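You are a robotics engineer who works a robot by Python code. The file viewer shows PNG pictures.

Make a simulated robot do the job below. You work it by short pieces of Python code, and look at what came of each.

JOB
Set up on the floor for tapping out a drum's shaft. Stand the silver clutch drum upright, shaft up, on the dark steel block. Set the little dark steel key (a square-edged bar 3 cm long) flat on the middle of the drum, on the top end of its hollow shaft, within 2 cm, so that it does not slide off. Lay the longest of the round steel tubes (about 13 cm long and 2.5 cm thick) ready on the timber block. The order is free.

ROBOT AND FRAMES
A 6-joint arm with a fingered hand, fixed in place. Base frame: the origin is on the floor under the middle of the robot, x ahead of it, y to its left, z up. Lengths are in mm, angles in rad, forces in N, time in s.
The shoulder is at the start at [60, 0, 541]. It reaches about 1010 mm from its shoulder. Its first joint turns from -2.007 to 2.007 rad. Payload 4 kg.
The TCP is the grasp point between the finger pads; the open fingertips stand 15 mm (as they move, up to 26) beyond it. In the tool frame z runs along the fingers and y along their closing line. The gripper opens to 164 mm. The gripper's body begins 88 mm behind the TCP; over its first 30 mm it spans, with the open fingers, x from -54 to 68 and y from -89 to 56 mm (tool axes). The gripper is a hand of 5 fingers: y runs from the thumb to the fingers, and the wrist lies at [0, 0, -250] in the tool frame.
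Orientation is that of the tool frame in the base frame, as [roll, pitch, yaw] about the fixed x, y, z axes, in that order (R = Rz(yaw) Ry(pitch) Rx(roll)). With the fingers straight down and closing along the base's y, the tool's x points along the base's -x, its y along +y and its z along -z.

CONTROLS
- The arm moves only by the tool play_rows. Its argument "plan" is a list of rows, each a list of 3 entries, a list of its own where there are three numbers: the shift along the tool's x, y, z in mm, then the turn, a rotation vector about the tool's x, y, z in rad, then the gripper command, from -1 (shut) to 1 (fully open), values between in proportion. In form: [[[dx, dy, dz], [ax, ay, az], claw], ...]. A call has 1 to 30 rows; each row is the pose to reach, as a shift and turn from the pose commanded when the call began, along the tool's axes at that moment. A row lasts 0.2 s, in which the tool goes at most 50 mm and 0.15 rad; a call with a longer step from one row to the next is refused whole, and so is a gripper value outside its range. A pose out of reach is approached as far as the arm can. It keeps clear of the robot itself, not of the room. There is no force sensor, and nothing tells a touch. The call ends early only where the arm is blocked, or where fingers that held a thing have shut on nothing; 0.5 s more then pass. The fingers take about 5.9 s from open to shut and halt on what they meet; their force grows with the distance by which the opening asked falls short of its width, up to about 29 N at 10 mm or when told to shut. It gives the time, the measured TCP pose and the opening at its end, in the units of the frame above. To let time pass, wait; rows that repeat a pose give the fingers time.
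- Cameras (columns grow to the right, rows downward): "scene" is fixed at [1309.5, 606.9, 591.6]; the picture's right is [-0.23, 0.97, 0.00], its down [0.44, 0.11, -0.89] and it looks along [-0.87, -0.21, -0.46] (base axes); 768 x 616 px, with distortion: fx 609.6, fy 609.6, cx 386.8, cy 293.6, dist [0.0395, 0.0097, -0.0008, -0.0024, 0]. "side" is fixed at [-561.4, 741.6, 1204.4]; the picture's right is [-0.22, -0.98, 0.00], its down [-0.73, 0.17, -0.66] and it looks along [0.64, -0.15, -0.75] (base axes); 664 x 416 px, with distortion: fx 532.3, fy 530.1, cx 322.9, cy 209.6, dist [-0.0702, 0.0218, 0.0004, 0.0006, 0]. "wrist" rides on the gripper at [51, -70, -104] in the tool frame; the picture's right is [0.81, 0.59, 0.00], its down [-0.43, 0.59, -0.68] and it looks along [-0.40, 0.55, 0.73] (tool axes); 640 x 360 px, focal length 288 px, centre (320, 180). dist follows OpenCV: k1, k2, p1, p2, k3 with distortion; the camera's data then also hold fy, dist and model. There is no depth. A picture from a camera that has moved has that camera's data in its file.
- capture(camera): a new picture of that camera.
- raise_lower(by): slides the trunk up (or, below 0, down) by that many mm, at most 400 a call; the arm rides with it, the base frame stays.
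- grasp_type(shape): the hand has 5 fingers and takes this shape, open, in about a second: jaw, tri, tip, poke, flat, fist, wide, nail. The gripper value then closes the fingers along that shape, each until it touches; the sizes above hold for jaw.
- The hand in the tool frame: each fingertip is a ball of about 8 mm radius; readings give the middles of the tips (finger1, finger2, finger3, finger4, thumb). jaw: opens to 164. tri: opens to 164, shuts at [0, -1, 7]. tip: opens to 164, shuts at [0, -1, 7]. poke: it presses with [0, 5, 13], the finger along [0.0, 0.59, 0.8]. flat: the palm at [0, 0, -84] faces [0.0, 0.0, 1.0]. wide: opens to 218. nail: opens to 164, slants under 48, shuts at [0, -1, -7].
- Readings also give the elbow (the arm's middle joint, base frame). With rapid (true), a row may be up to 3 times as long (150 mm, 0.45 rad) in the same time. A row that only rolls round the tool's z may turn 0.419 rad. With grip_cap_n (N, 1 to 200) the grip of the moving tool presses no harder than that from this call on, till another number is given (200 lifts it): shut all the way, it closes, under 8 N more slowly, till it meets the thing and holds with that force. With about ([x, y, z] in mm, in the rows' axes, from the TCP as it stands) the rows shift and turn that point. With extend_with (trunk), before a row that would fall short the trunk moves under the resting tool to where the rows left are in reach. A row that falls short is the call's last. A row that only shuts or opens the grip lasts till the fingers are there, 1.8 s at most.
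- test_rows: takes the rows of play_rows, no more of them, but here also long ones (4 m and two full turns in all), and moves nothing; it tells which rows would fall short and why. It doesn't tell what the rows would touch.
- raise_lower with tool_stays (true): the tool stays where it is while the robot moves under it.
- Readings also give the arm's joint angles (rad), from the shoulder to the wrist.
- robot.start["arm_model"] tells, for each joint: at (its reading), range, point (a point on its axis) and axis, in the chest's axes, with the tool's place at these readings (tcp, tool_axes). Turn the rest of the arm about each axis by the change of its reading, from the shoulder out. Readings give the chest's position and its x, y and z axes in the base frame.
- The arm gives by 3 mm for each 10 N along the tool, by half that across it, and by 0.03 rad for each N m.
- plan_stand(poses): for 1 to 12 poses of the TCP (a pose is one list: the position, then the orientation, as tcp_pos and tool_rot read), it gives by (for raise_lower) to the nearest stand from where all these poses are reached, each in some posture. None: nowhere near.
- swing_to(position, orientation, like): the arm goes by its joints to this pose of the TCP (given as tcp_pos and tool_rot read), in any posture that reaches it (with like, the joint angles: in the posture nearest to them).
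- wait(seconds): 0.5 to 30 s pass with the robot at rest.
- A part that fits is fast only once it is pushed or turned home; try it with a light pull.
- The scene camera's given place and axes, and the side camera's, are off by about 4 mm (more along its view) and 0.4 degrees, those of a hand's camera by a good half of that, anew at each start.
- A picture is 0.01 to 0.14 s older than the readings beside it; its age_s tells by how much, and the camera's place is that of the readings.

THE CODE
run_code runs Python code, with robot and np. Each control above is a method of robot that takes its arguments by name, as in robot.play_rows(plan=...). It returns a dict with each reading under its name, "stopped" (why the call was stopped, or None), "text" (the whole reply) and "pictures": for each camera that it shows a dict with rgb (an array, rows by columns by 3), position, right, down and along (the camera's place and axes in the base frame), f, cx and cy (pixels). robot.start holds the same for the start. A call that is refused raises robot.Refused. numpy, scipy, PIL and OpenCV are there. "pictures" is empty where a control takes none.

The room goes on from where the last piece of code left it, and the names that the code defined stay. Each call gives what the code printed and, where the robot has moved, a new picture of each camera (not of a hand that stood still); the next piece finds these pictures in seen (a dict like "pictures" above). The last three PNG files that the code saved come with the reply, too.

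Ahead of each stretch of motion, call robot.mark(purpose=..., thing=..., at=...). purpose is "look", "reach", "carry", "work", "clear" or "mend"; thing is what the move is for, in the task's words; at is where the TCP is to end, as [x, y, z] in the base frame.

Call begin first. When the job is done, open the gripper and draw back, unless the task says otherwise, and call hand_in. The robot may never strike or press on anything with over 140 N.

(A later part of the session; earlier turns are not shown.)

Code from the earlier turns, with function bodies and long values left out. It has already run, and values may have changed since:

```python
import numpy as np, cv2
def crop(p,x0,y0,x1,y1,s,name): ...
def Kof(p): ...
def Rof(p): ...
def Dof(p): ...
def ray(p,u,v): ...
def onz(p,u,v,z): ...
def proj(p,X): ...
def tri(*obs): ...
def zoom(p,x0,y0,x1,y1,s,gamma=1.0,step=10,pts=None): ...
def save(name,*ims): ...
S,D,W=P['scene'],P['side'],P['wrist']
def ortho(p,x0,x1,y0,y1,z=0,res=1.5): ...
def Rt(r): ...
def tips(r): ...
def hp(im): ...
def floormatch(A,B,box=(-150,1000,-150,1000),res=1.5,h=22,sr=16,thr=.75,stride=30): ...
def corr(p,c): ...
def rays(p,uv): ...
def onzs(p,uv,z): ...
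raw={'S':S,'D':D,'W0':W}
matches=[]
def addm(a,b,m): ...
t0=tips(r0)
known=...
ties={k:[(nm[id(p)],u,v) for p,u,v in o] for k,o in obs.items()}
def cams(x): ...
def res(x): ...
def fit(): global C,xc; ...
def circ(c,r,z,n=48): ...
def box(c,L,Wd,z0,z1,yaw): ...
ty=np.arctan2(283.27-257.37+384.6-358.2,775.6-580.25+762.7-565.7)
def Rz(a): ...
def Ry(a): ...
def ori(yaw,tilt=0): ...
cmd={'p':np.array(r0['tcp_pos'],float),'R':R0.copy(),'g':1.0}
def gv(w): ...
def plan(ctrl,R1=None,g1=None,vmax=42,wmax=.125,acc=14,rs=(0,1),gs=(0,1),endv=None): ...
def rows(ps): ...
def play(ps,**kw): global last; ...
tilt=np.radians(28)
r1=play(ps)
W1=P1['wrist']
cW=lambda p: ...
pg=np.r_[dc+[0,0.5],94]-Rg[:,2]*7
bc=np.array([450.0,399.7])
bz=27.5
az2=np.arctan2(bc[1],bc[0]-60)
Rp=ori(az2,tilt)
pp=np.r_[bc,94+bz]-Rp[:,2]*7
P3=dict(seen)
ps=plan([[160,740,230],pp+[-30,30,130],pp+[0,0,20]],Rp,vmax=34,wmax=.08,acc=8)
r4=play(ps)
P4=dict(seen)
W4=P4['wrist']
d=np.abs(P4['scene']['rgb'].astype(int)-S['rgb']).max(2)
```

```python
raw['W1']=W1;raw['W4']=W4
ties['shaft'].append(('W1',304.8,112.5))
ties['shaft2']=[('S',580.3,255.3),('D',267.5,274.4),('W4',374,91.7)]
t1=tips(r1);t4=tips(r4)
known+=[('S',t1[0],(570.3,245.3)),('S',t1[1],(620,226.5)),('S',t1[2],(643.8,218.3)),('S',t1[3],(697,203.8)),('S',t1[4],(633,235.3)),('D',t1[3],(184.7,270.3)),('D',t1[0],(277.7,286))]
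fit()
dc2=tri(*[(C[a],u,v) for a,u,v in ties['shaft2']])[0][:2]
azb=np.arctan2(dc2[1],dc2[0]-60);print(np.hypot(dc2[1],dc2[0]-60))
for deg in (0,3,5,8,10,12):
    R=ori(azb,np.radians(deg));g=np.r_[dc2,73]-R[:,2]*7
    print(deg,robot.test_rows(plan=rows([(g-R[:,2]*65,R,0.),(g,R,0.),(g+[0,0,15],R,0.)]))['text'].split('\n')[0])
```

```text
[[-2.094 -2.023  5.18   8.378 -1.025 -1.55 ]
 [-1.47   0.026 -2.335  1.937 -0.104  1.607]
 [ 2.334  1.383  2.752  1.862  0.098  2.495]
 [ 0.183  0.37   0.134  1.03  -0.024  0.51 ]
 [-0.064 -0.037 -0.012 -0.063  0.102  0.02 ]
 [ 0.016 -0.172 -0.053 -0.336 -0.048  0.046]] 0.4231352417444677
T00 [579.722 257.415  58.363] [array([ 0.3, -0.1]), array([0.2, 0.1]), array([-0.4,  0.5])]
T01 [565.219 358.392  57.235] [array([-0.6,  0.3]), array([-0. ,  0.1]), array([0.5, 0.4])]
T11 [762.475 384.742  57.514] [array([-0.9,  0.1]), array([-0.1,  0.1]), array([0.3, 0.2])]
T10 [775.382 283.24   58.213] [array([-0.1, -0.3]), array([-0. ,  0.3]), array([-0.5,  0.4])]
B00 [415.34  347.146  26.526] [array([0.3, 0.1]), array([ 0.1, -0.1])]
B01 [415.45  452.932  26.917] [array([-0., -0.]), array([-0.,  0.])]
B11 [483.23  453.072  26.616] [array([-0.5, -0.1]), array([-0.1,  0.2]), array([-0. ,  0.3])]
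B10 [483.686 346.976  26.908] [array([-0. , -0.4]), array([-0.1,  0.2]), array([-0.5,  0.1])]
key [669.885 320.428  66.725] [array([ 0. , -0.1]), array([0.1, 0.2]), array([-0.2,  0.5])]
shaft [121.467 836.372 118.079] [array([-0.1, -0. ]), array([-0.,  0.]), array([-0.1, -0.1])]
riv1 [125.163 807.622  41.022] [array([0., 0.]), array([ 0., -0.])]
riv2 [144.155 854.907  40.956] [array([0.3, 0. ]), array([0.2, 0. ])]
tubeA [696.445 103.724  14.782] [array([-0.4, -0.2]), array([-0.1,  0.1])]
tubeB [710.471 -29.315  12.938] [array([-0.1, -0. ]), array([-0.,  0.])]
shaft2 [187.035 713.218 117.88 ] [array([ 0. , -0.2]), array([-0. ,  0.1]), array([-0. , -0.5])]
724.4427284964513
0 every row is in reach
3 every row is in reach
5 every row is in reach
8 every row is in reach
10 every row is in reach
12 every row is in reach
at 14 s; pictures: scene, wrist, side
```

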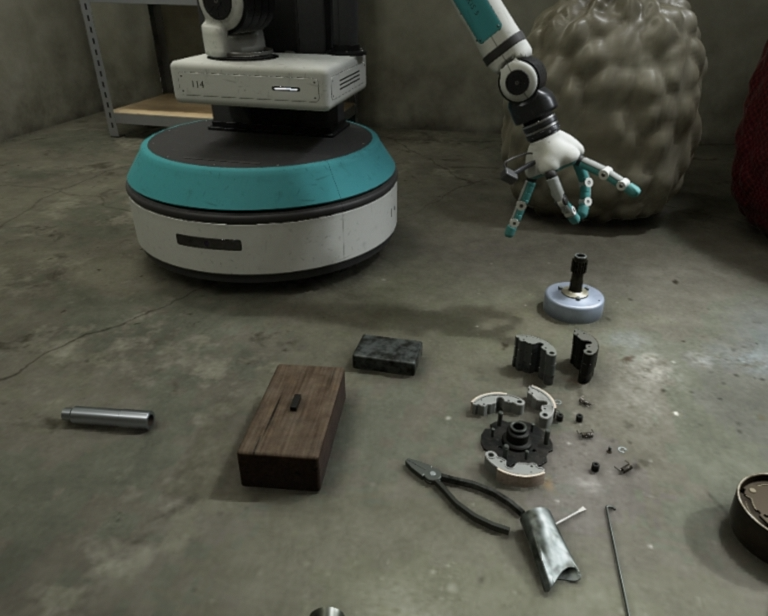

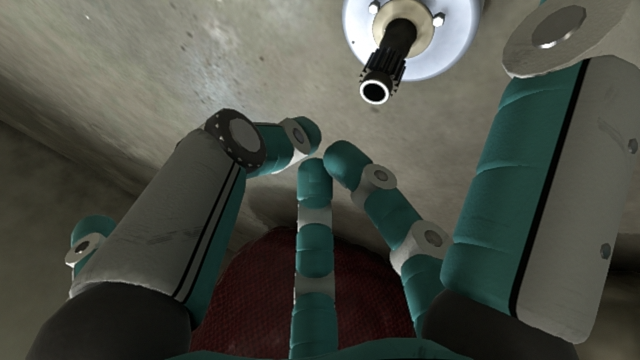

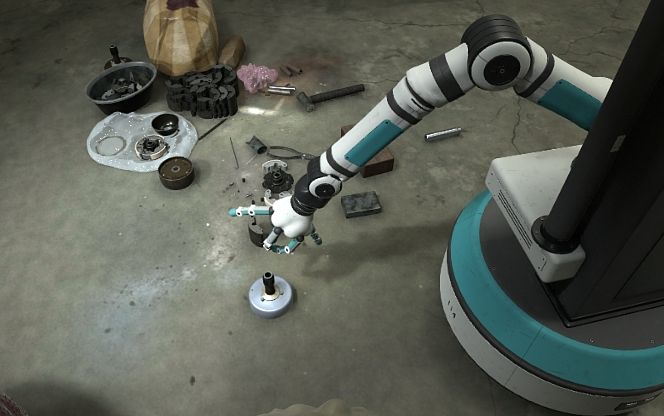

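```python
def go(ps,**kw):
    t=robot.test_rows(plan=rows(ps))['text']
    if not t.startswith('every row'): raise Exception(t)
    return play(ps,**kw)
tilt=np.radians(2);Rg=ori(azb,tilt);pg=np.r_[dc2,73.5]-Rg[:,2]*7
robot.mark(purpose='mend',thing='silver clutch drum',at=pg.tolist())
r=robot.grasp_type(shape='jaw');print(r['text']);cmd['g']=gv(r['grip_width'])
ps=plan([pg+[0,0,115],pg+[0,0,100],pg+[0,0,60],pg],Rg,gv(60),vmax=22,wmax=.11,acc=8,rs=(0,.6),endv=4)
print(len(ps))
r5=go(ps)
```

```text
t: 14.6
tcp_pos: [214.5, 687.4, 209.4]
tool_rot: [-3.137, 0.492, -1.797]
grip_width: 153.4
shape: jaw
fingertips: [[86.7, -28.6, 6.1], [48.0, 67.1, 10.1], [-49.8, 68.2, 8.5], [-86.7, -28.3, 5.5], [-0.2, -85.8, 8.2]]
joint angles: [-1.353, 0.918, 0.0, 1.552, -0.038, 0.178, -1.525]
elbow: [127.5, 297.2, 724.2]
trunk travel left (down, up): [-69.0, 921.0]
chest position: [-0.4, 1.7, 541.6]
chest axes: [[1.0, 0.0, -0.0002], [0.0, 1.0, -0.0033], [0.0002, 0.0033, 1.0]]
12
t: 17.7
tcp_pos: [187.9, 714.2, 80.7]
tool_rot: [3.137, 0.033, -1.749]
grip_width: 62.6
shape: jaw
fingertips: [[37.1, -11.9, 7.2], [22.5, 32.1, 6.9], [-23.7, 33.5, 6.5], [-39.0, -13.4, 6.3], [-0.9, -40.0, 6.4]]
joint angles: [-1.393, 1.531, 0.0, 0.606, 0.003, 0.97, -1.574]
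elbow: [124.5, 349.3, 515.7]
joints allow a turn about the tool's z of: [4.538, -1.396]
trunk travel left (down, up): [-69.0, 921.0]
chest position: [-0.4, 1.9, 541.6]
chest axes: [[1.0, 0.0, -0.0002], [0.0, 1.0, -0.0037], [0.0002, 0.0037, 1.0]]
stopped None | err [0.908 1.223 0.204] [-0.001  0.005 -0.002]
at 18 s; pictures: scene, wrist, side
```

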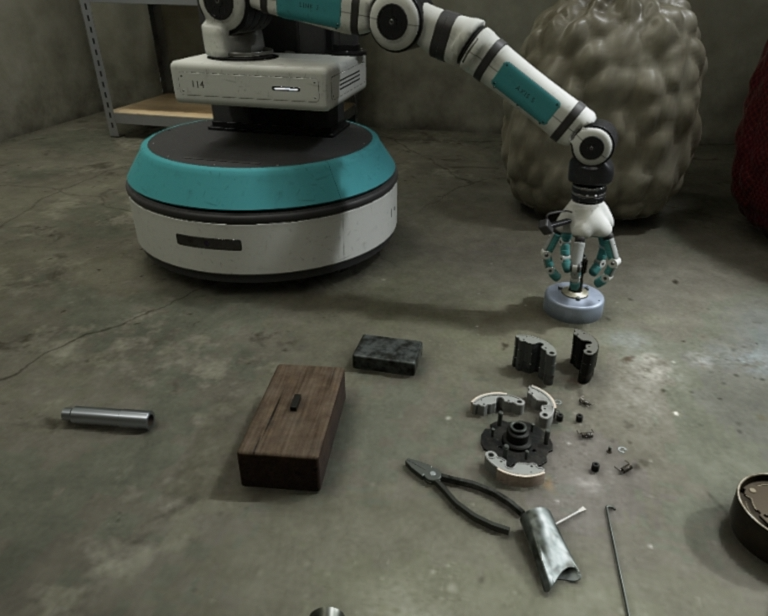

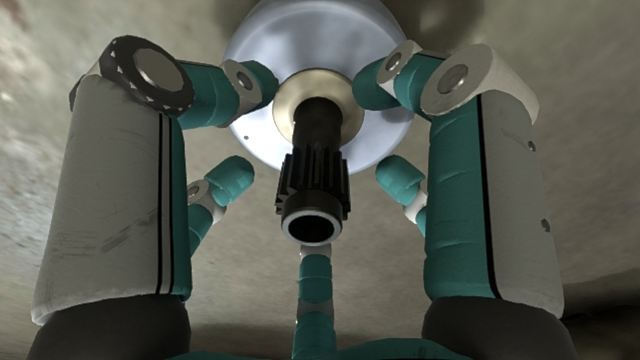

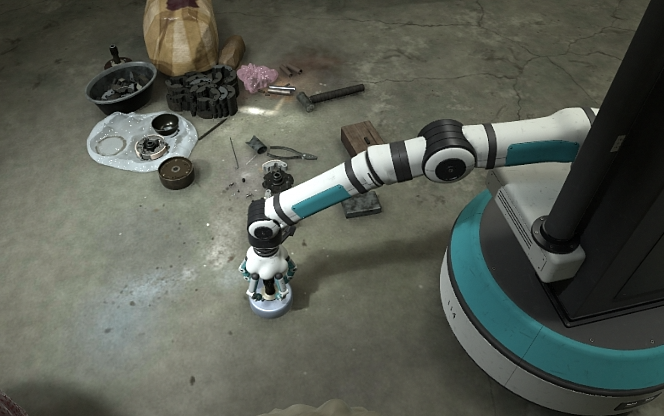

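```python
P5=dict(seen)
r6=play([(pg,Rg,-1.0)]*3)
P6={'wrist':robot.capture(camera='wrist')['pictures']['wrist']}
bc=np.array([449.4,400.0])
az2=np.arctan2(bc[1],bc[0]-60);Rp=ori(az2,tilt);pp=np.r_[bc,73.5+bz]-Rp[:,2]*7
if 15<r6['grip_width']<30:
    robot.mark(purpose='carry',thing='silver clutch drum',at=pp.tolist())
    r7=play(plan([pg+[0,0,18]],vmax=8,acc=3))
```

```text
t: 20.4
tcp_pos: [187.4, 713.8, 78.9]
tool_rot: [3.138, 0.033, -1.747]
grip_width: 21.1
shape: jaw
fingertips: [[16.0, -6.0, 5.9], [10.4, 13.0, 5.9], [-8.5, 13.0, 5.2], [-16.6, -4.4, 4.4], [0.0, -17.7, 6.2]]
joint angles: [-1.393, 1.534, 0.0, 0.6, 0.005, 0.972, -1.574]
elbow: [119.7, 347.0, 515.5]
joints allow a turn about the tool's z of: [4.538, -1.396]
trunk travel left (down, up): [-69.0, 921.0]
chest position: [-0.4, 2.0, 541.6]
chest axes: [[1.0, 0.0, -0.0002], [0.0, 1.0, -0.0039], [0.0002, 0.0039, 1.0]]
stopped None | err [ 0.408  0.823 -1.596] [-0.001  0.004  0.   ]
t: 21.7
tcp_pos: [186.4, 713.4, 98.5]
tool_rot: [3.138, 0.032, -1.748]
grip_width: 21.1
shape: jaw
fingertips: [[16.0, -5.8, 5.8], [10.4, 13.0, 5.9], [-8.5, 13.0, 5.2], [-15.9, -4.5, 5.9], [0.0, -17.7, 6.2]]
joint angles: [-1.393, 1.466, 0.0, 0.679, 0.005, 0.96, -1.574]
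elbow: [124.1, 348.2, 540.0]
joints allow a turn about the tool's z of: [4.538, -1.396]
trunk travel left (down, up): [-69.0, 921.0]
chest position: [-0.3, 2.3, 541.6]
chest axes: [[1.0, 0.0, -0.0004], [0.0, 1.0, -0.0044], [0.0004, 0.0044, 1.0]]
stopped None | err [-0.592  0.423  0.004] [-0.002  0.004 -0.001]
at 22 s; pictures: scene, wrist, side
```

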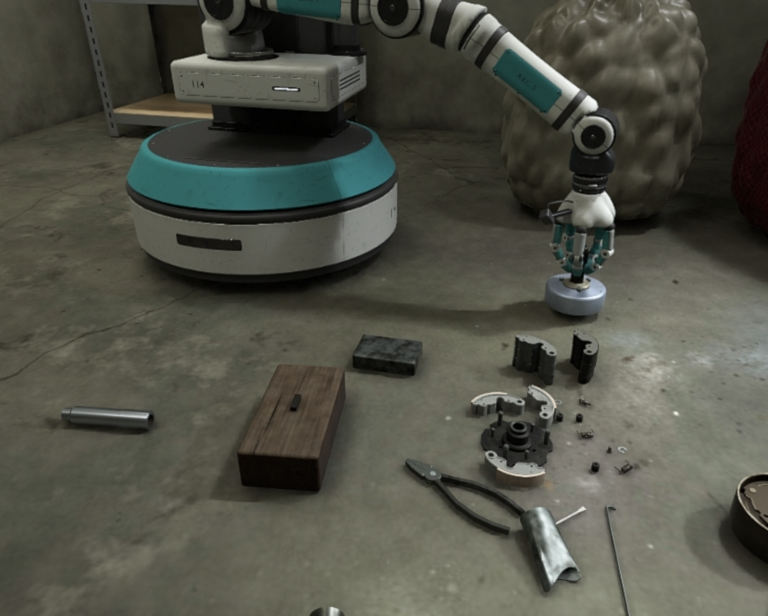

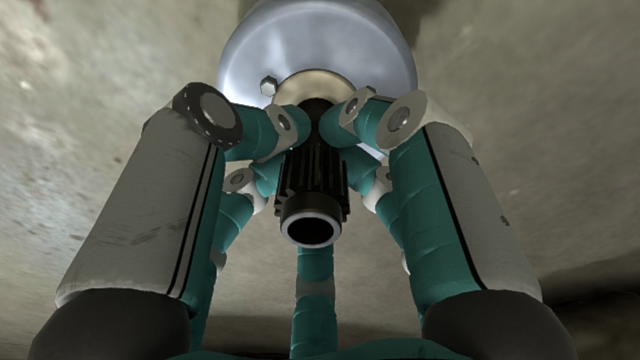

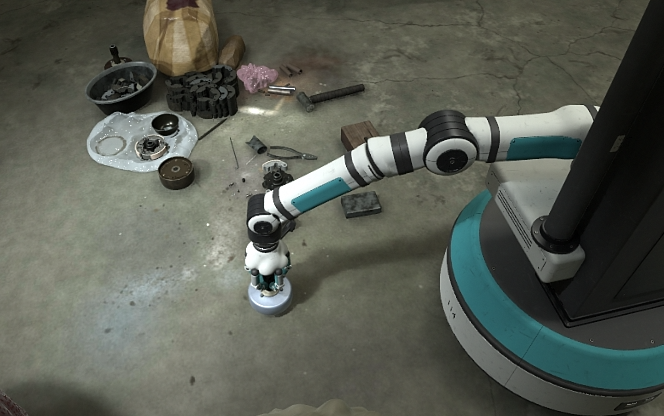

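```python
P7=dict(seen)
def bore(p,seed,thr=50,h=34):
    g=p['rgb'].mean(2);u,v=map(int,seed);sub=cv2.resize(g[v-h:v+h,u-h:u+h].astype('f4'),None,fx=4,fy=4,interpolation=cv2.INTER_CUBIC)
    n,l,st,ce=cv2.connectedComponentsWithStats((sub<thr).astype('u1'),connectivity=4);k=l[4*h,4*h]
    return (ce[k]+.5)/4-.5+[u-h,v-h],st[k,4]/16
for q in (P5,P6,P7): print(bore(q['wrist'],(311,229)))
for uv in [(273,228),(283,232),(294,228),(251,240),(262,247)]: print(onz(C['D'],*uv,0))
ps=plan([[205,600,100],[290,470,135],pp+[-60,20,26],pp+[0,0,16]],Rp,vmax=20,wmax=.05,acc=4)
print(len(ps));print(np.array([p for p,_,_ in ps])-[0,0,pg[2]])
im=ortho(C['D'],0,700,200,900,res=1).copy()
for p,_,_ in ps: cv2.circle(im,(int(900-p[1]),int(700-p[0])),56,(255,0,0),1)
save('a.png',im)
```

```text
(array([310.964, 228.443]), np.float64(993.5))
(array([309.705, 231.009]), np.float64(995.0625))
(array([310.293, 230.496]), np.float64(1000.125))
[426.857 669.04    0.   ]
[405.663 643.073   0.   ]
[413.476 609.119   0.   ]
[396.554 737.845   0.   ]
[364.665 710.674   0.   ]
27
[[187.407 710.45   18.04 ]
 [188.516 704.3    18.187]
 [190.56  694.51   18.556]
 [193.876 681.177  19.3  ]
 [198.869 664.441  20.571]
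 [205.307 646.256  22.31 ]
 [212.619 628.432  24.312]
 [220.738 610.983  26.501]
 [229.614 593.922  28.816]
 [239.207 577.264  31.201]
 [249.488 561.025  33.606]
 [260.435 545.223  35.987]
 [272.033 529.882  38.299]
 [284.268 515.027  40.499]
 [297.132 500.691  42.543]
 [310.619 486.91   44.387]
 [324.721 473.728  45.982]
 [339.431 461.194  47.278]
 [354.74  449.366  48.217]
 [370.633 438.307  48.737]
 [387.088 428.09   48.767]
 [404.069 418.795  48.222]
 [419.691 411.315  47.167]
 [432.169 406.05   45.906]
 [441.31  402.579  44.722]
 [447.004 400.576  43.863]
 [449.23  399.825  43.5  ]]
at 22 s; pictures: a.png
```

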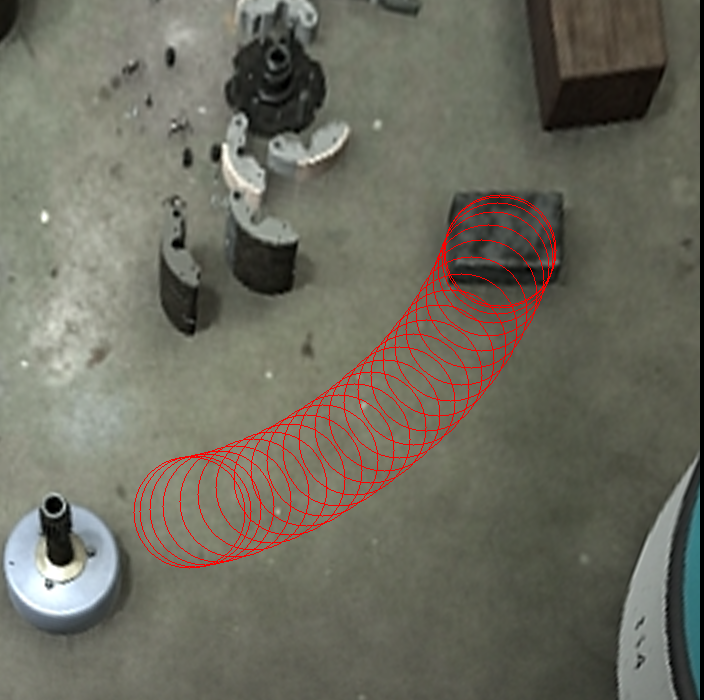

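```python
ps=plan([[240,610,105],[320,500,135],pp+[-50,40,26],pp+[0,0,16]],Rp,vmax=20,wmax=.05,acc=4)
r8=go(ps)
```

```text
t: 27.3
tcp_pos: [449.1, 399.7, 122.7]
tool_rot: [3.139, 0.036, -2.34]
grip_width: 20.9
shape: jaw
fingertips: [[16.0, -5.8, 5.8], [8.7, 13.2, 6.3], [-9.3, 12.3, 6.3], [-15.9, -4.5, 5.9], [0.0, -17.7, 6.2]]
joint angles: [-0.798, 0.974, 0.0, 1.649, 0.005, 0.48, -1.58]
elbow: [280.9, 224.3, 708.5]
joints allow a turn about the tool's z of: [4.538, -1.396]
trunk travel left (down, up): [-69.0, 921.0]
chest position: [0.2, 1.2, 540.4]
chest axes: [[1.0, 0.0, -0.0017], [0.0, 1.0, -0.0029], [0.0017, 0.0029, 1.0]]
stopped None | err [-0.13  -0.125 -1.296] [0.003 0.001 0.003]
at 27 s; pictures: scene, wrist, side
```

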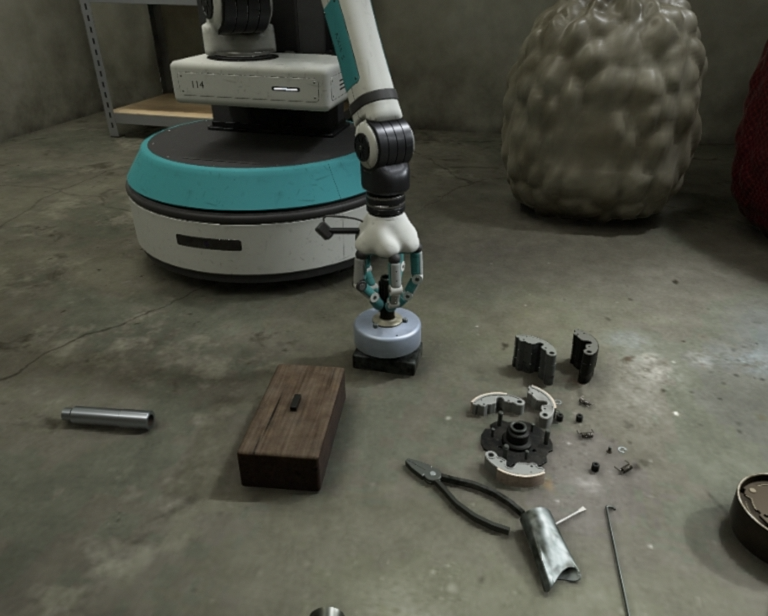

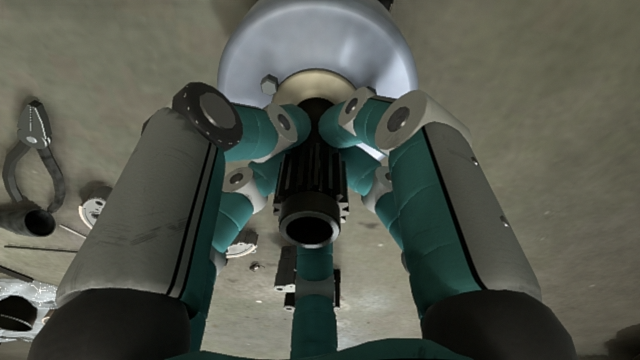

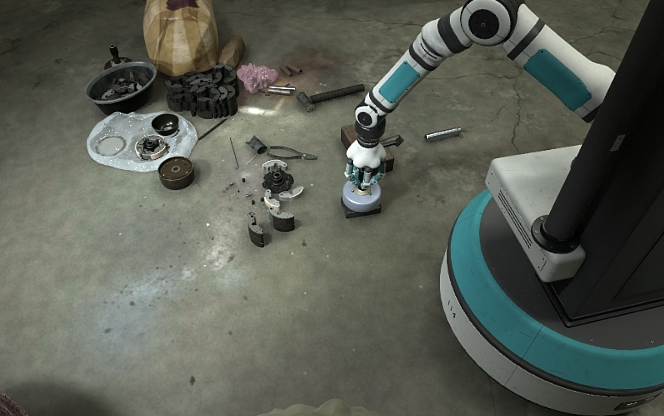

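```python
P8=dict(seen)
z=43.5
m=np.vstack([circ(bc,55.5,z),circ(bc,55.5,z+35),circ(bc,11.5,z+48,24),box(bc,68.5,106,0,27,0)])
save('a.png',zoom(P8['scene'],340,290,440,385,8,.7,pts=proj(C['S'],m)),zoom(P8['side'],330,165,395,230,11,.7,pts=proj(C['D'],m)))
```

```text
at 27 s; pictures: a.png
```

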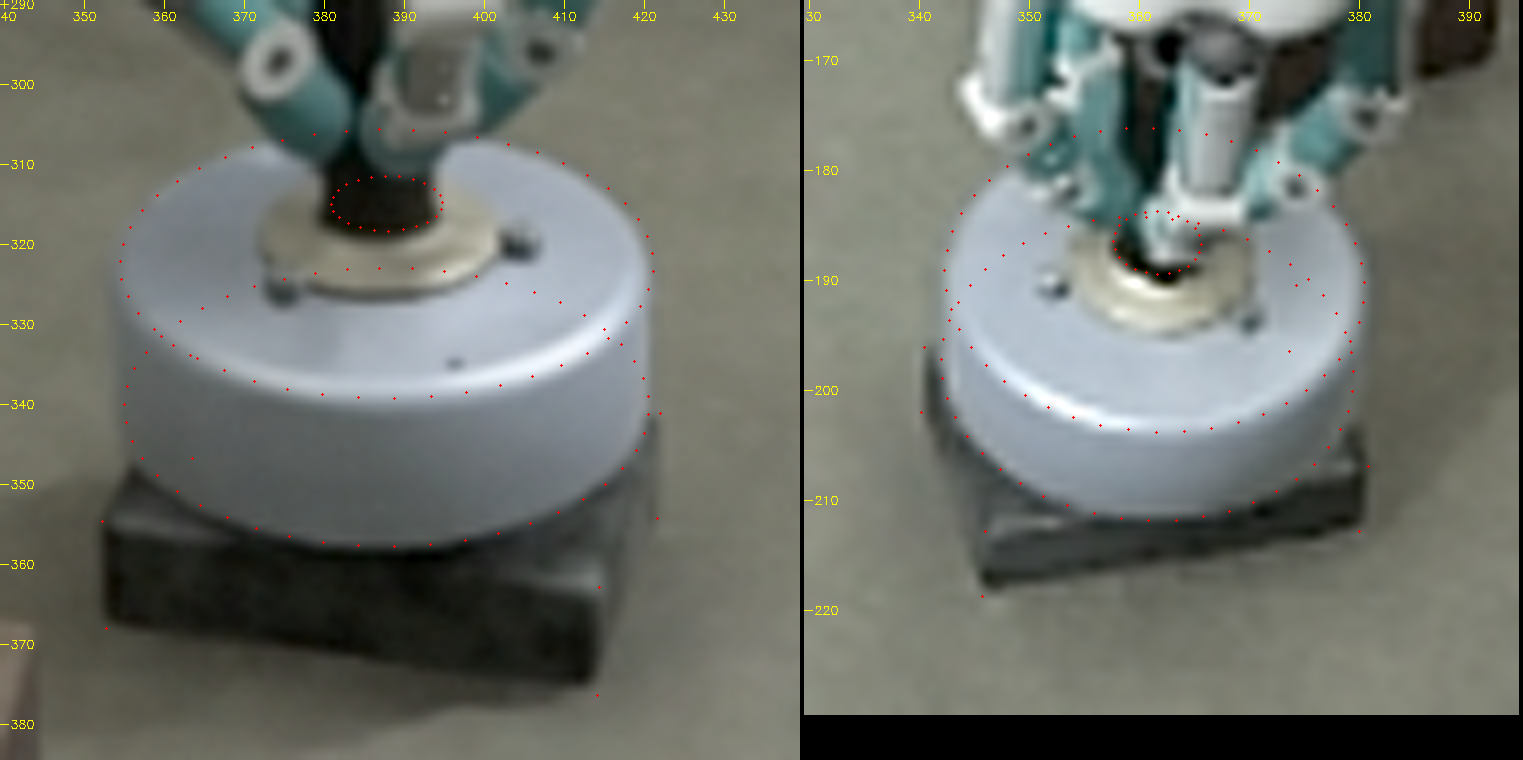

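```python
pd=pp+[0,0.8,-0.8]
r9=go(plan([pd],vmax=7,acc=3,endv=1.5))
up=pd+[0,0,85]
robot.mark(purpose='clear',thing='silver clutch drum',at=up.tolist())
r=play([(pd,Rp,gv(56))])
if r['grip_width']>45:
    r10=go(plan([up],vmax=30,acc=12))
```

```text
t: 28.6
tcp_pos: [448.1, 401.4, 107.7]
tool_rot: [3.139, 0.036, -2.34]
grip_width: 20.9
shape: jaw
fingertips: [[16.0, -5.8, 5.8], [8.7, 13.2, 6.3], [-9.3, 12.3, 6.3], [-15.9, -4.5, 5.9], [0.0, -17.7, 6.2]]
joint angles: [-0.799, 1.012, 0.0, 1.628, 0.005, 0.463, -1.576]
elbow: [284.6, 230.7, 696.5]
joints allow a turn about the tool's z of: [4.538, -1.396]
trunk travel left (down, up): [-69.0, 921.0]
chest position: [0.2, 1.2, 540.4]
chest axes: [[1.0, 0.0, -0.0017], [0.0, 1.0, -0.0029], [0.0017, 0.0029, 1.0]]
stopped None | err [-1.13   0.775  0.504] [0.003 0.001 0.003]
t: 30.2
tcp_pos: [448.5, 401.7, 107.5]
tool_rot: [3.141, 0.037, -2.341]
grip_width: 55.8
shape: jaw
fingertips: [[33.7, -11.2, 7.6], [20.5, 29.2, 5.8], [-20.9, 28.7, 7.4], [-34.3, -11.7, 6.0], [0.7, -35.7, 6.8]]
joint angles: [-0.799, 1.014, 0.0, 1.625, 0.003, 0.463, -1.576]
elbow: [279.7, 229.9, 695.4]
joints allow a turn about the tool's z of: [4.538, -1.396]
trunk travel left (down, up): [-69.0, 921.0]
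chest position: [0.0, 1.0, 540.4]
chest axes: [[1.0, 0.0, -0.0013], [0.0, 1.0, -0.0026], [0.0013, 0.0026, 1.0]]
stopped None | err [-0.73   1.075  0.304] [ 0.002 -0.001  0.002]
t: 31.8
tcp_pos: [449.2, 401.3, 190.8]
tool_rot: [3.141, 0.037, -2.341]
grip_width: 55.7
shape: jaw
fingertips: [[33.7, -11.2, 7.6], [20.5, 29.2, 5.8], [-20.9, 28.7, 7.4], [-34.3, -11.7, 6.0], [0.7, -35.7, 6.8]]
joint angles: [-0.799, 0.824, 0.0, 1.707, 0.003, 0.572, -1.576]
elbow: [256.9, 208.4, 750.8]
joints allow a turn about the tool's z of: [4.538, -1.396]
trunk travel left (down, up): [-69.0, 921.0]
chest position: [0.0, 0.9, 540.4]
chest axes: [[1.0, 0.0, -0.0012], [0.0, 1.0, -0.0025], [0.0012, 0.0025, 1.0]]
stopped None | err [-0.03   0.675 -1.396] [ 0.002 -0.001  0.002]
at 32 s; pictures: scene, wrist, side
```

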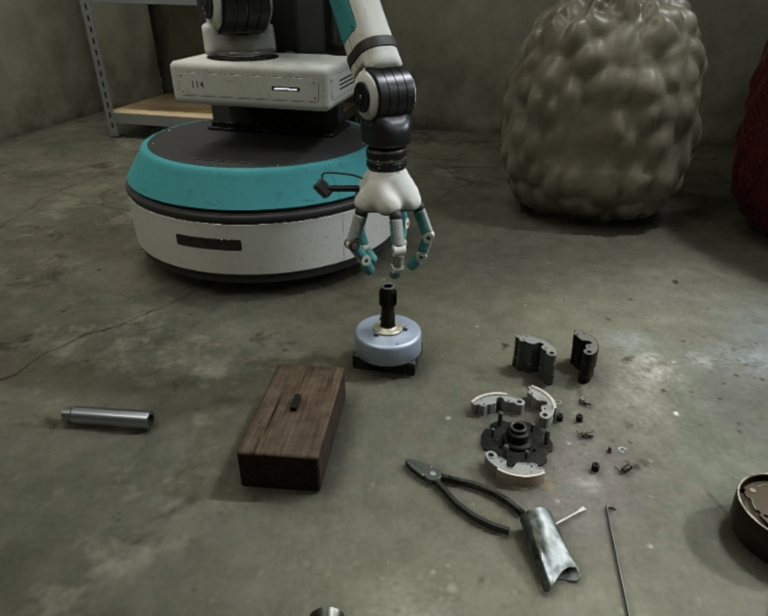

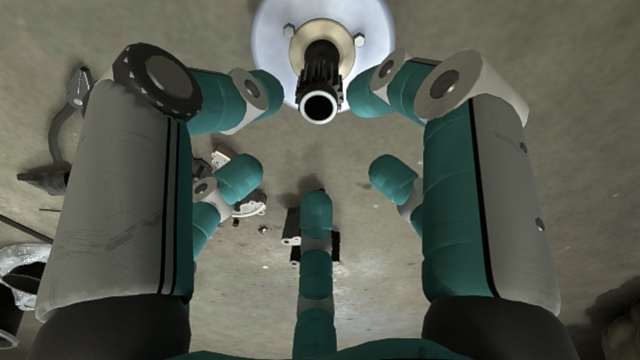

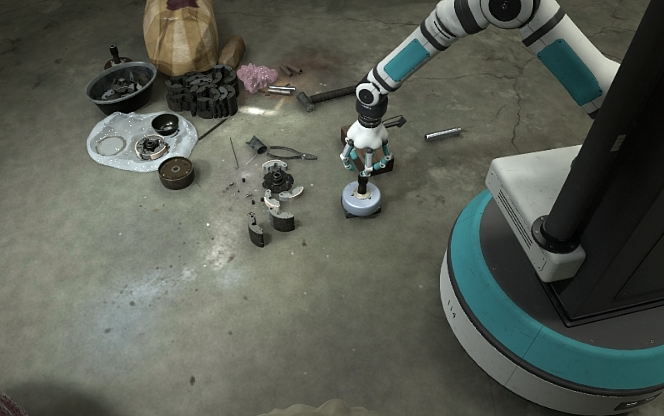

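```python
P10=dict(seen)
save('a.png',zoom(P10['scene'],345,270,435,385,7,.7),zoom(P10['side'],330,160,395,230,11,.7))
print(bore(P10['wrist'],(318,107),thr=80,h=22))
kc=np.array([669.9,320.4]);tz=59.5;Rk=ori(ty)
robot.mark(purpose='reach',thing='little dark steel key',at=[*kc,tz+3])
r=robot.grasp_type(shape='nail');print(r['text']);cmd['g']=gv(r['grip_width'])
ps=plan([[540,368,200],[650,328,180],[*kc,tz+50]],Rk,gv(20),vmax=18,wmax=.07,acc=7,gs=(0,.5))
print(len(ps))
r11=go(ps)
```

```text
(array([318.074, 107.454]), np.float64(566.5))
t: 32.7
tcp_pos: [449.4, 401.4, 190.7]
tool_rot: [3.141, 0.037, -2.341]
grip_width: 162.8
shape: nail
fingertips: [[106.3, -33.9, -5.2], [52.2, 71.6, 6.4], [-51.3, 70.8, 7.6], [-104.9, -34.0, -5.3], [-0.2, -90.0, 7.3]]
joint angles: [-0.799, 0.824, 0.0, 1.707, 0.003, 0.572, -1.576]
elbow: [256.9, 208.4, 750.8]
trunk travel left (down, up): [-69.0, 921.0]
chest position: [0.0, 0.9, 540.4]
chest axes: [[1.0, 0.0, -0.0012], [0.0, 1.0, -0.0025], [0.0012, 0.0025, 1.0]]
18
t: 36.8
tcp_pos: [671.6, 321.0, 109.9]
tool_rot: [3.139, -0.007, -3.005]
grip_width: 19.5
shape: nail
fingertips: [[112.7, -37.1, -11.0], [10.0, 14.0, -7.7], [-11.5, 15.4, -6.9], [-112.9, -36.5, -11.6], [0.9, -18.1, -6.9]]
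joint angles: [-0.482, 1.33, 0.0, 0.929, 0.007, 0.887, -1.23]
elbow: [369.1, 163.7, 588.4]
joints allow a turn about the tool's z of: [4.189, -1.745]
trunk travel left (down, up): [-69.0, 921.0]
chest position: [0.4, 0.8, 540.4]
chest axes: [[1.0, 0.0, -0.0021], [0.0, 1.0, -0.0022], [0.0021, 0.0022, 1.0]]
stopped None | err [1.7 0.6 0.4] [0.002 0.007 0.004]
at 37 s; pictures: scene, wrist, side, a.png
```

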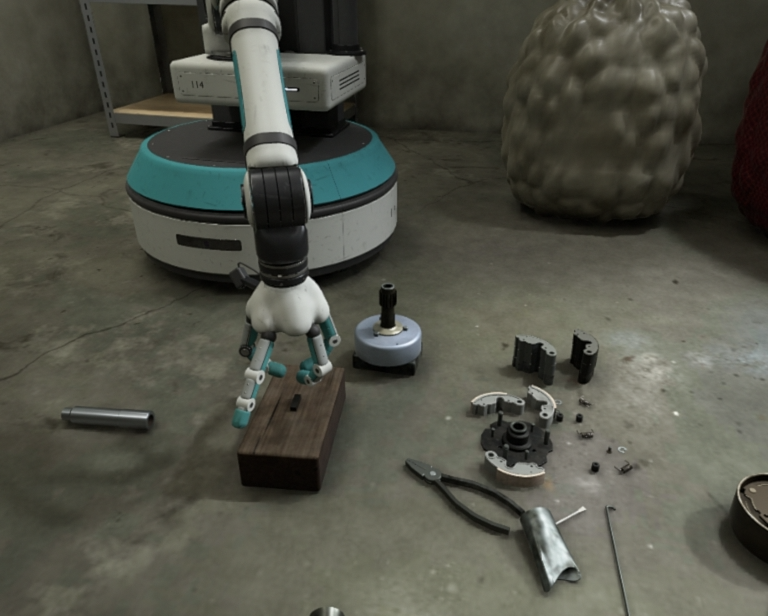

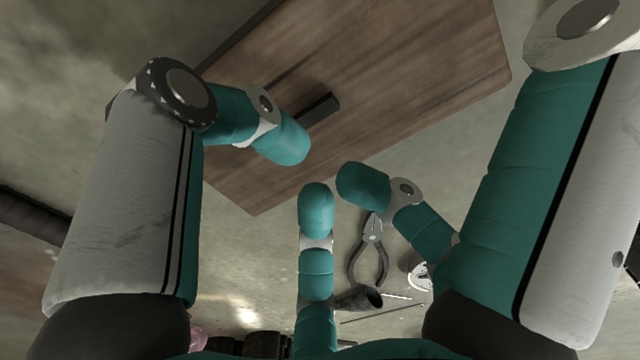

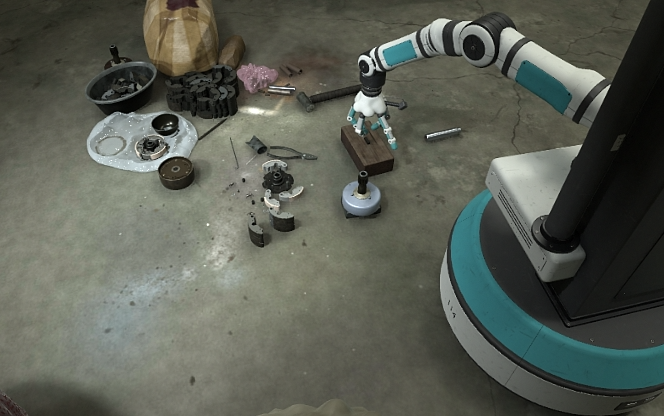

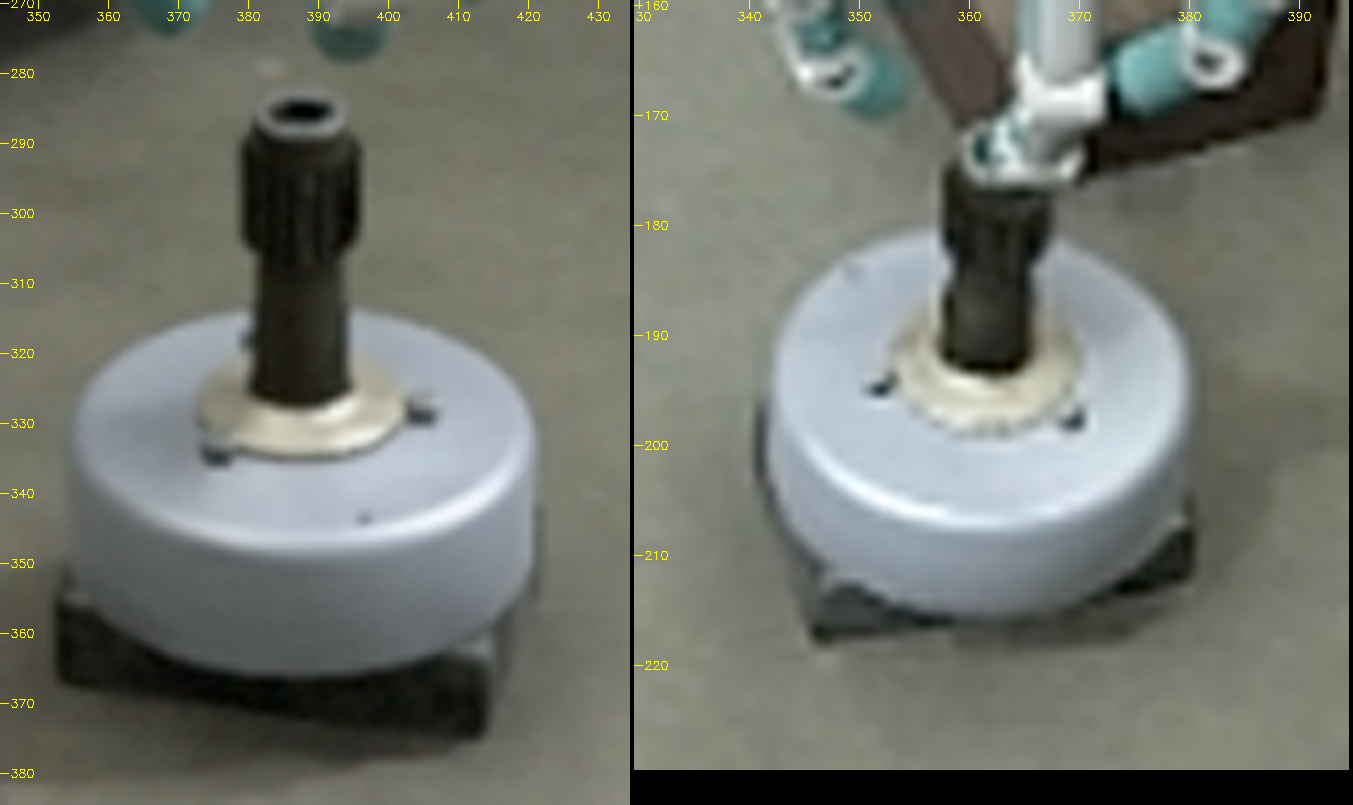

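```python
P11=dict(seen);W11=P11['wrist']
kb=box(kc,30,8,tz,tz+6.5,ty)
tc=np.array([670.7,320.95]);tb=box(tc,199,102,0,tz,ty)
def edges(b,n=12):
    E=[(4,5),(5,6),(6,7),(7,4)]
    return np.vstack([np.linspace(b[i],b[j],n) for i,j in E]+[b[:4]])
save('a.png',zoom(W11,270,75,380,215,7,.55,pts=proj(cW(W11),np.vstack([kb,tips(r11)]))),zoom(P11['side'],345,160,380,195,14,.7))
save('b.png',zoom(W11,180,0,530,230,4,.7,step=20,pts=proj(cW(W11),edges(tb,25))))
save('c.png',zoom(P11['scene'],255,345,340,425,11,.6,pts=proj(C['S'],np.vstack([kb,tips(r11)]))))
```

```text
at 37 s; pictures: a.png, b.png, c.png
```

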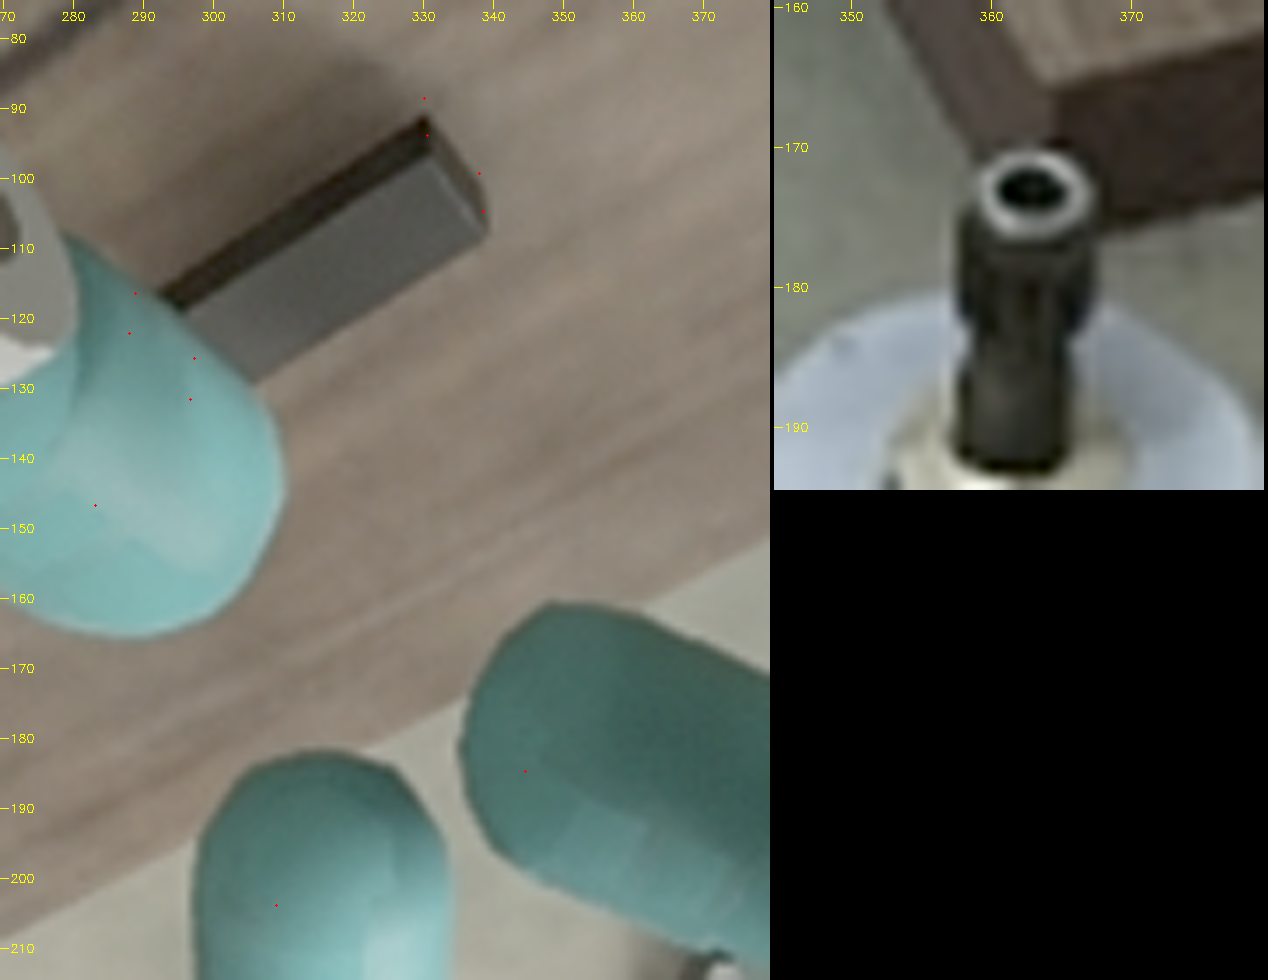

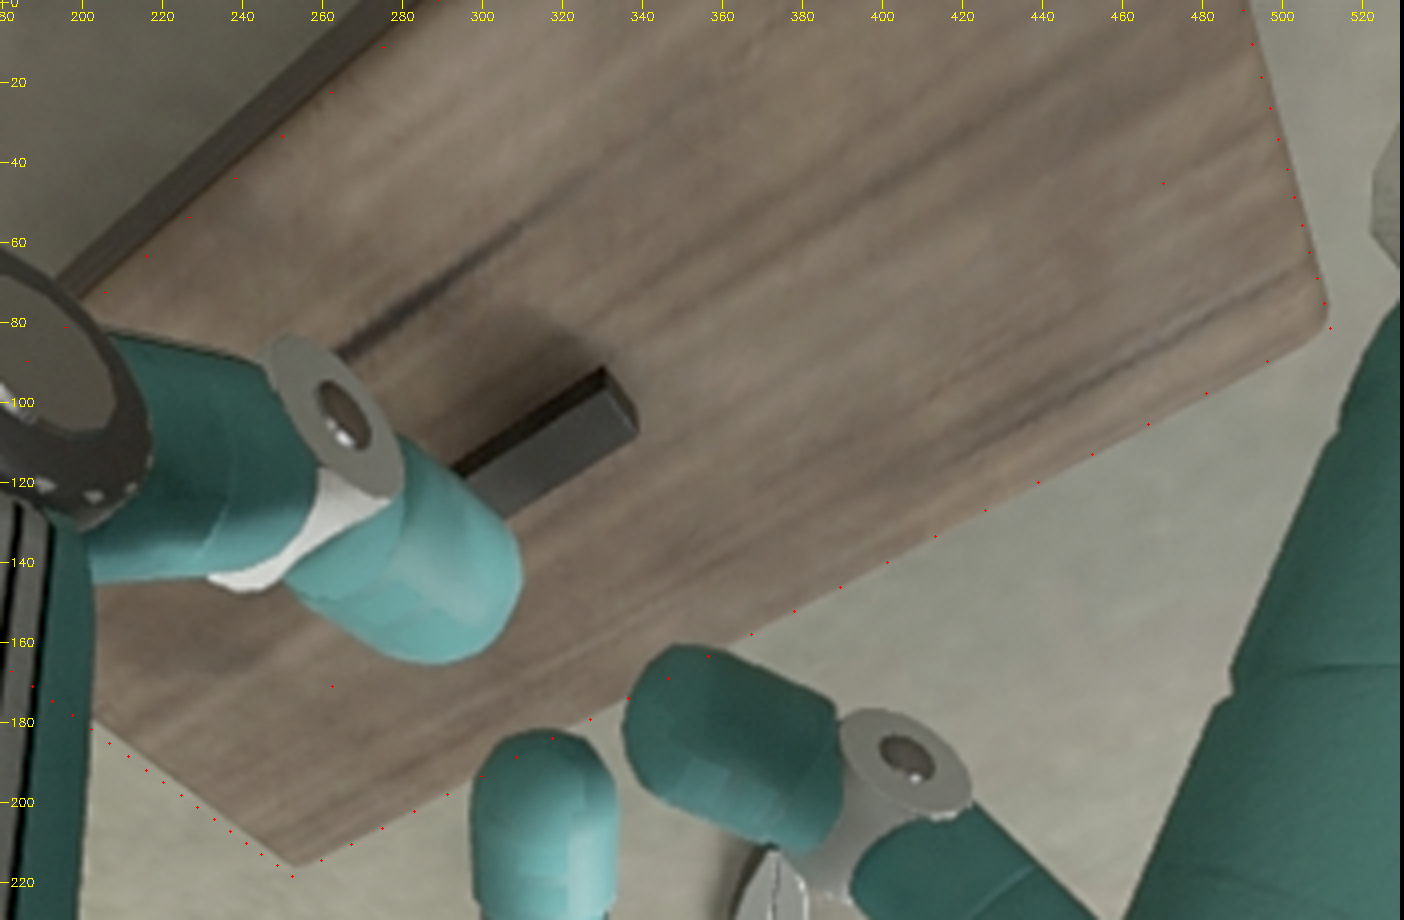

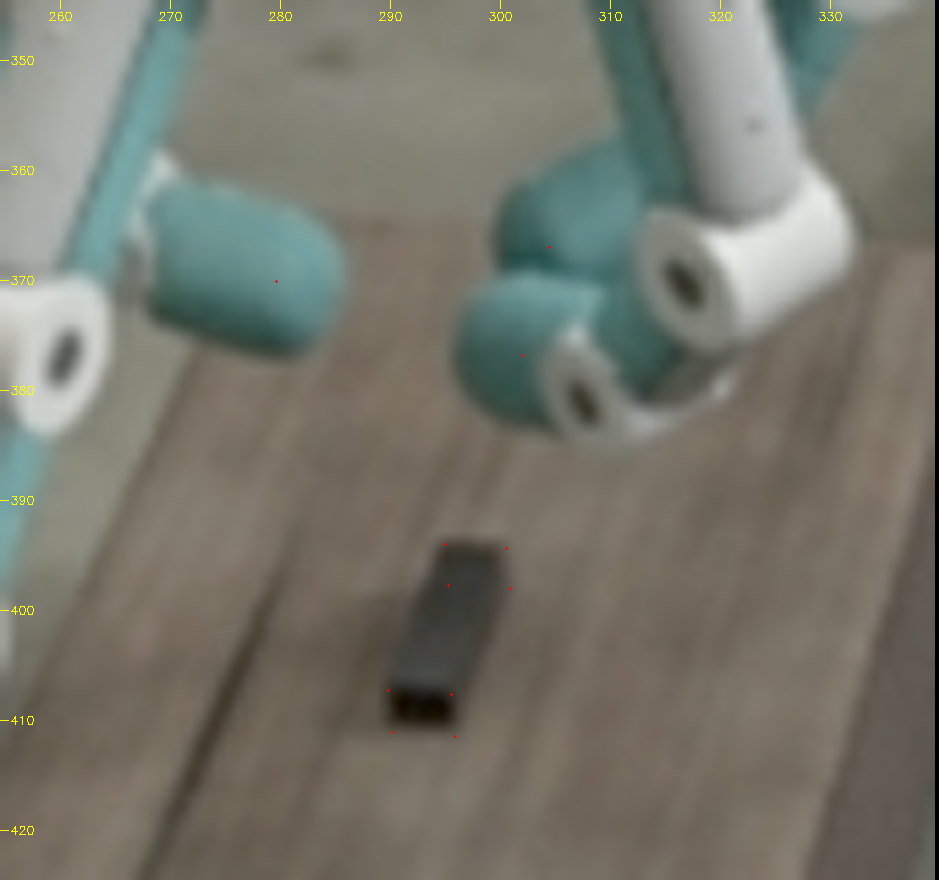

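```python
raw['W10']=P10['wrist'];raw['W11']=W11;raw['W5']=P5['wrist']
ties['shaft2'].append(('W5',311,228.4))
ties['shaft3']=[('S',387.7,285.6),('D',363.0,173.2),('W10',318.1,107.5)]
ties['k00']=[('S',294.7,393.7),('W0',334.3,134.0),('W11',330.7,96.2)]
ties['k01']=[('S',300.4,394.0),('W0',337.6,137.0),('W11',339.3,107.8)]
ties['k10']=[('S',289.8,406.6),('W0',321.3,144.6)]
ties['k11']=[('S',295.6,407.0),('W0',324.7,147.6)]
ties['T01'].append(('W11',512.5,81.5));ties['T11'].append(('W11',253.5,217))
t11=tips(r11)
known+=[('S',t11[4],(279,370)),('S',t11[2],(302.6,376.5)),('S',t11[1],(306,366.5)),('W11',t11[2],(315.6,200.5)),('W1',t1[2],(315.8,210)),('W1',t1[1],(390,173)),('W1',t1[4],(256,87)),('W0',t0[2],(317,259.5))]
def res(x):
    C=cams(x);r=[]
    s=np.array([3,3,5,.005,.005,.005])
    r+= [x[0:6]/s,x[6:12]/s,x[12:18]/(s*.55),(x[18:].reshape(-1,6)/np.array([.8,.8,.8,.002,.002,.002])).ravel()]
    for a,b,ua,ub in matches:
        r.append(((proj(C[b],onzs(C[a],ua,0))-ub)/.3).ravel())
    for a,X,uv in known: r.append((proj(C[a],X)[0]-uv)/(2.0 if a[0]=='W' else 1.0))
    for k,o in ties.items():
        oo=[(C[a],u,v) for a,u,v in o];X=triw(*oo)
        for p,u,v in oo: r.append((proj(p,X)[0]-[u,v])/(.35 if k[0] in 'sk' else 1.0))
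    return np.concatenate(r)
def triw(*obs):
    rr=[ray(*o) for o in obs];w=np.ones(len(obs))
    for _ in range(2):
        A=np.zeros((3,3));b=np.zeros(3)
        for (o,d),wi in zip(rr,w):
            M=(np.eye(3)-np.outer(d,d))*wi;A+=M;b+=M@o
        X=np.linalg.solve(A,b);w=np.array([(ob[0]['f']/np.linalg.norm(X-o))**2 for (o,d),ob in zip(rr,obs)])
    return X
def tri(*obs):
    X=triw(*obs);return X,[np.round(proj(p,X)[0]-[u,v],1) for p,u,v in obs]
fit()
k00=triw(*[(C[a],u,v) for a,u,v in ties['k00']])
for z in (58,59,60,61,62): print(z,proj(C['W11'],[*k00[:2],z]))
```

```text
[[-2.477 -1.621  4.017  8.417 -1.436 -1.771]
 [-2.577 -0.73  -2.038  1.953 -0.474  1.25 ]
 [ 0.948  0.782  2.964  0.982  0.203  1.92 ]
 [ 0.815  1.477  0.299  1.963 -0.039  0.65 ]
 [-0.17   0.02   0.283 -0.137  0.106 -0.073]
 [ 0.096 -0.446 -0.139 -0.569 -0.155  0.055]
 [-0.168 -0.625 -0.126 -0.551  0.168  0.038]
 [-0.309  0.185 -0.095  0.209  0.121  0.176]
 [ 0.148  0.147 -0.02   0.096 -0.094  0.019]] 0.4365543828333479
T00 [580.342 257.295  58.151] [array([ 0.2, -0.1]), array([0.4, 0.2]), array([-0.3,  0.1])]
T01 [565.883 358.69   57.294] [array([-0.5,  0.1]), array([-0. ,  0.1]), array([0.7, 0.3]), array([-0.2,  0. ])]
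T11 [763.658 384.717  57.01 ] [array([-1. ,  0.4]), array([-0.1,  0.2]), array([ 0.2, -0. ]), array([0.5, 0.3])]
T10 [776.163 283.336  57.63 ] [array([ 0.1, -0.1]), array([-0. ,  0.5]), array([-0.3,  0.1])]
B00 [416.325 347.205  26.614] [array([0.1, 0.1]), array([ 0.2, -0.1])]
B01 [416.474 453.247  26.921] [array([-0., -0.]), array([-0.,  0.])]
B11 [484.052 453.627  26.299] [array([-0.3, -0. ]), array([-0.2,  0.3]), array([0.1, 0.3])]
B10 [484.503 347.344  26.606] [array([ 0.1, -0.3]), array([-0.1,  0.3]), array([-0.4, -0. ])]
key [670.556 320.384  66.396] [array([-0., -0.]), array([0.2, 0.4]), array([-0.1,  0.2])]
shaft [122.748 837.029 118.303] [array([ 0.1, -0.1]), array([-0.1, -0. ]), array([ 0., -0.])]
riv1 [126.3  808.13  41.03] [array([0., 0.]), array([ 0., -0.])]
riv2 [145.308 855.337  40.951] [array([0.2, 0. ]), array([0.2, 0. ])]
tubeA [697.312 104.102  14.574] [array([-0.1, -0.1]), array([-0.2,  0.2])]
tubeB [711.315 -29.232  12.9  ] [array([-0., -0.]), array([-0.,  0.])]
shaft2 [188.414 713.737 117.815] [array([ 0. , -0.1]), array([-0.1, -0. ]), array([ 0. , -0.1]), array([0., 0.])]
shaft3 [450.045 400.033 145.975] [array([ 0. , -0.1]), array([-0.2,  0.1]), array([-0. , -0.1])]
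k00 [657.201 314.201  66.657] [array([-0.2,  0.1]), array([0.1, 0.1]), array([0.1, 0. ])]
k01 [656.084 322.494  66.819] [array([-0.1,  0.1]), array([0.3, 0.3]), array([-0.1, -0.1])]
k10 [685.761 318.504  66.754] [array([ 0., -0.]), array([-0., -0.])]
k11 [684.772 326.569  66.776] [array([ 0.1, -0. ]), array([-0.1, -0. ])]
58 [[330.256  89.102]]
59 [[330.311  89.895]]
60 [[330.367  90.696]]
61 [[330.424  91.504]]
62 [[330.481  92.319]]
at 37 s; pictures: none, as the robot has not moved
```

```python
kc=np.array([671.0,320.4]);tz=60.1;Rk=ori(0.136)
pk=np.r_[kc,tz+0.6]+1.3*Rk[:,1]+[-0.9,-0.3,0]
robot.mark(purpose='reach',thing='little dark steel key',at=pk.tolist())
r12=go(plan([pk],Rk,vmax=16,acc=8,endv=2.5))
```

```text
t: 38.7
tcp_pos: [669.8, 322.4, 60.5]
tool_rot: [3.136, -0.006, -3.006]
grip_width: 19.7
shape: nail
fingertips: [[112.7, -37.1, -11.0], [10.0, 14.0, -7.7], [-11.5, 15.4, -6.9], [-112.9, -36.5, -11.6], [0.9, -18.1, -6.9]]
joint angles: [-0.483, 1.456, 0.0, 0.815, 0.007, 0.873, -1.229]
elbow: [373.4, 163.1, 541.3]
joints allow a turn about the tool's z of: [4.189, -1.745]
trunk travel left (down, up): [-69.0, 921.0]
chest position: [0.4, 0.7, 540.5]
chest axes: [[1.0, 0.0, -0.002], [0.0, 1.0, -0.0021], [0.002, 0.0021, 1.0]]
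stopped None | err [-0.124  1.012 -0.2  ] [ 0.005  0.007 -0.   ]
at 39 s; pictures: scene, wrist, side
```

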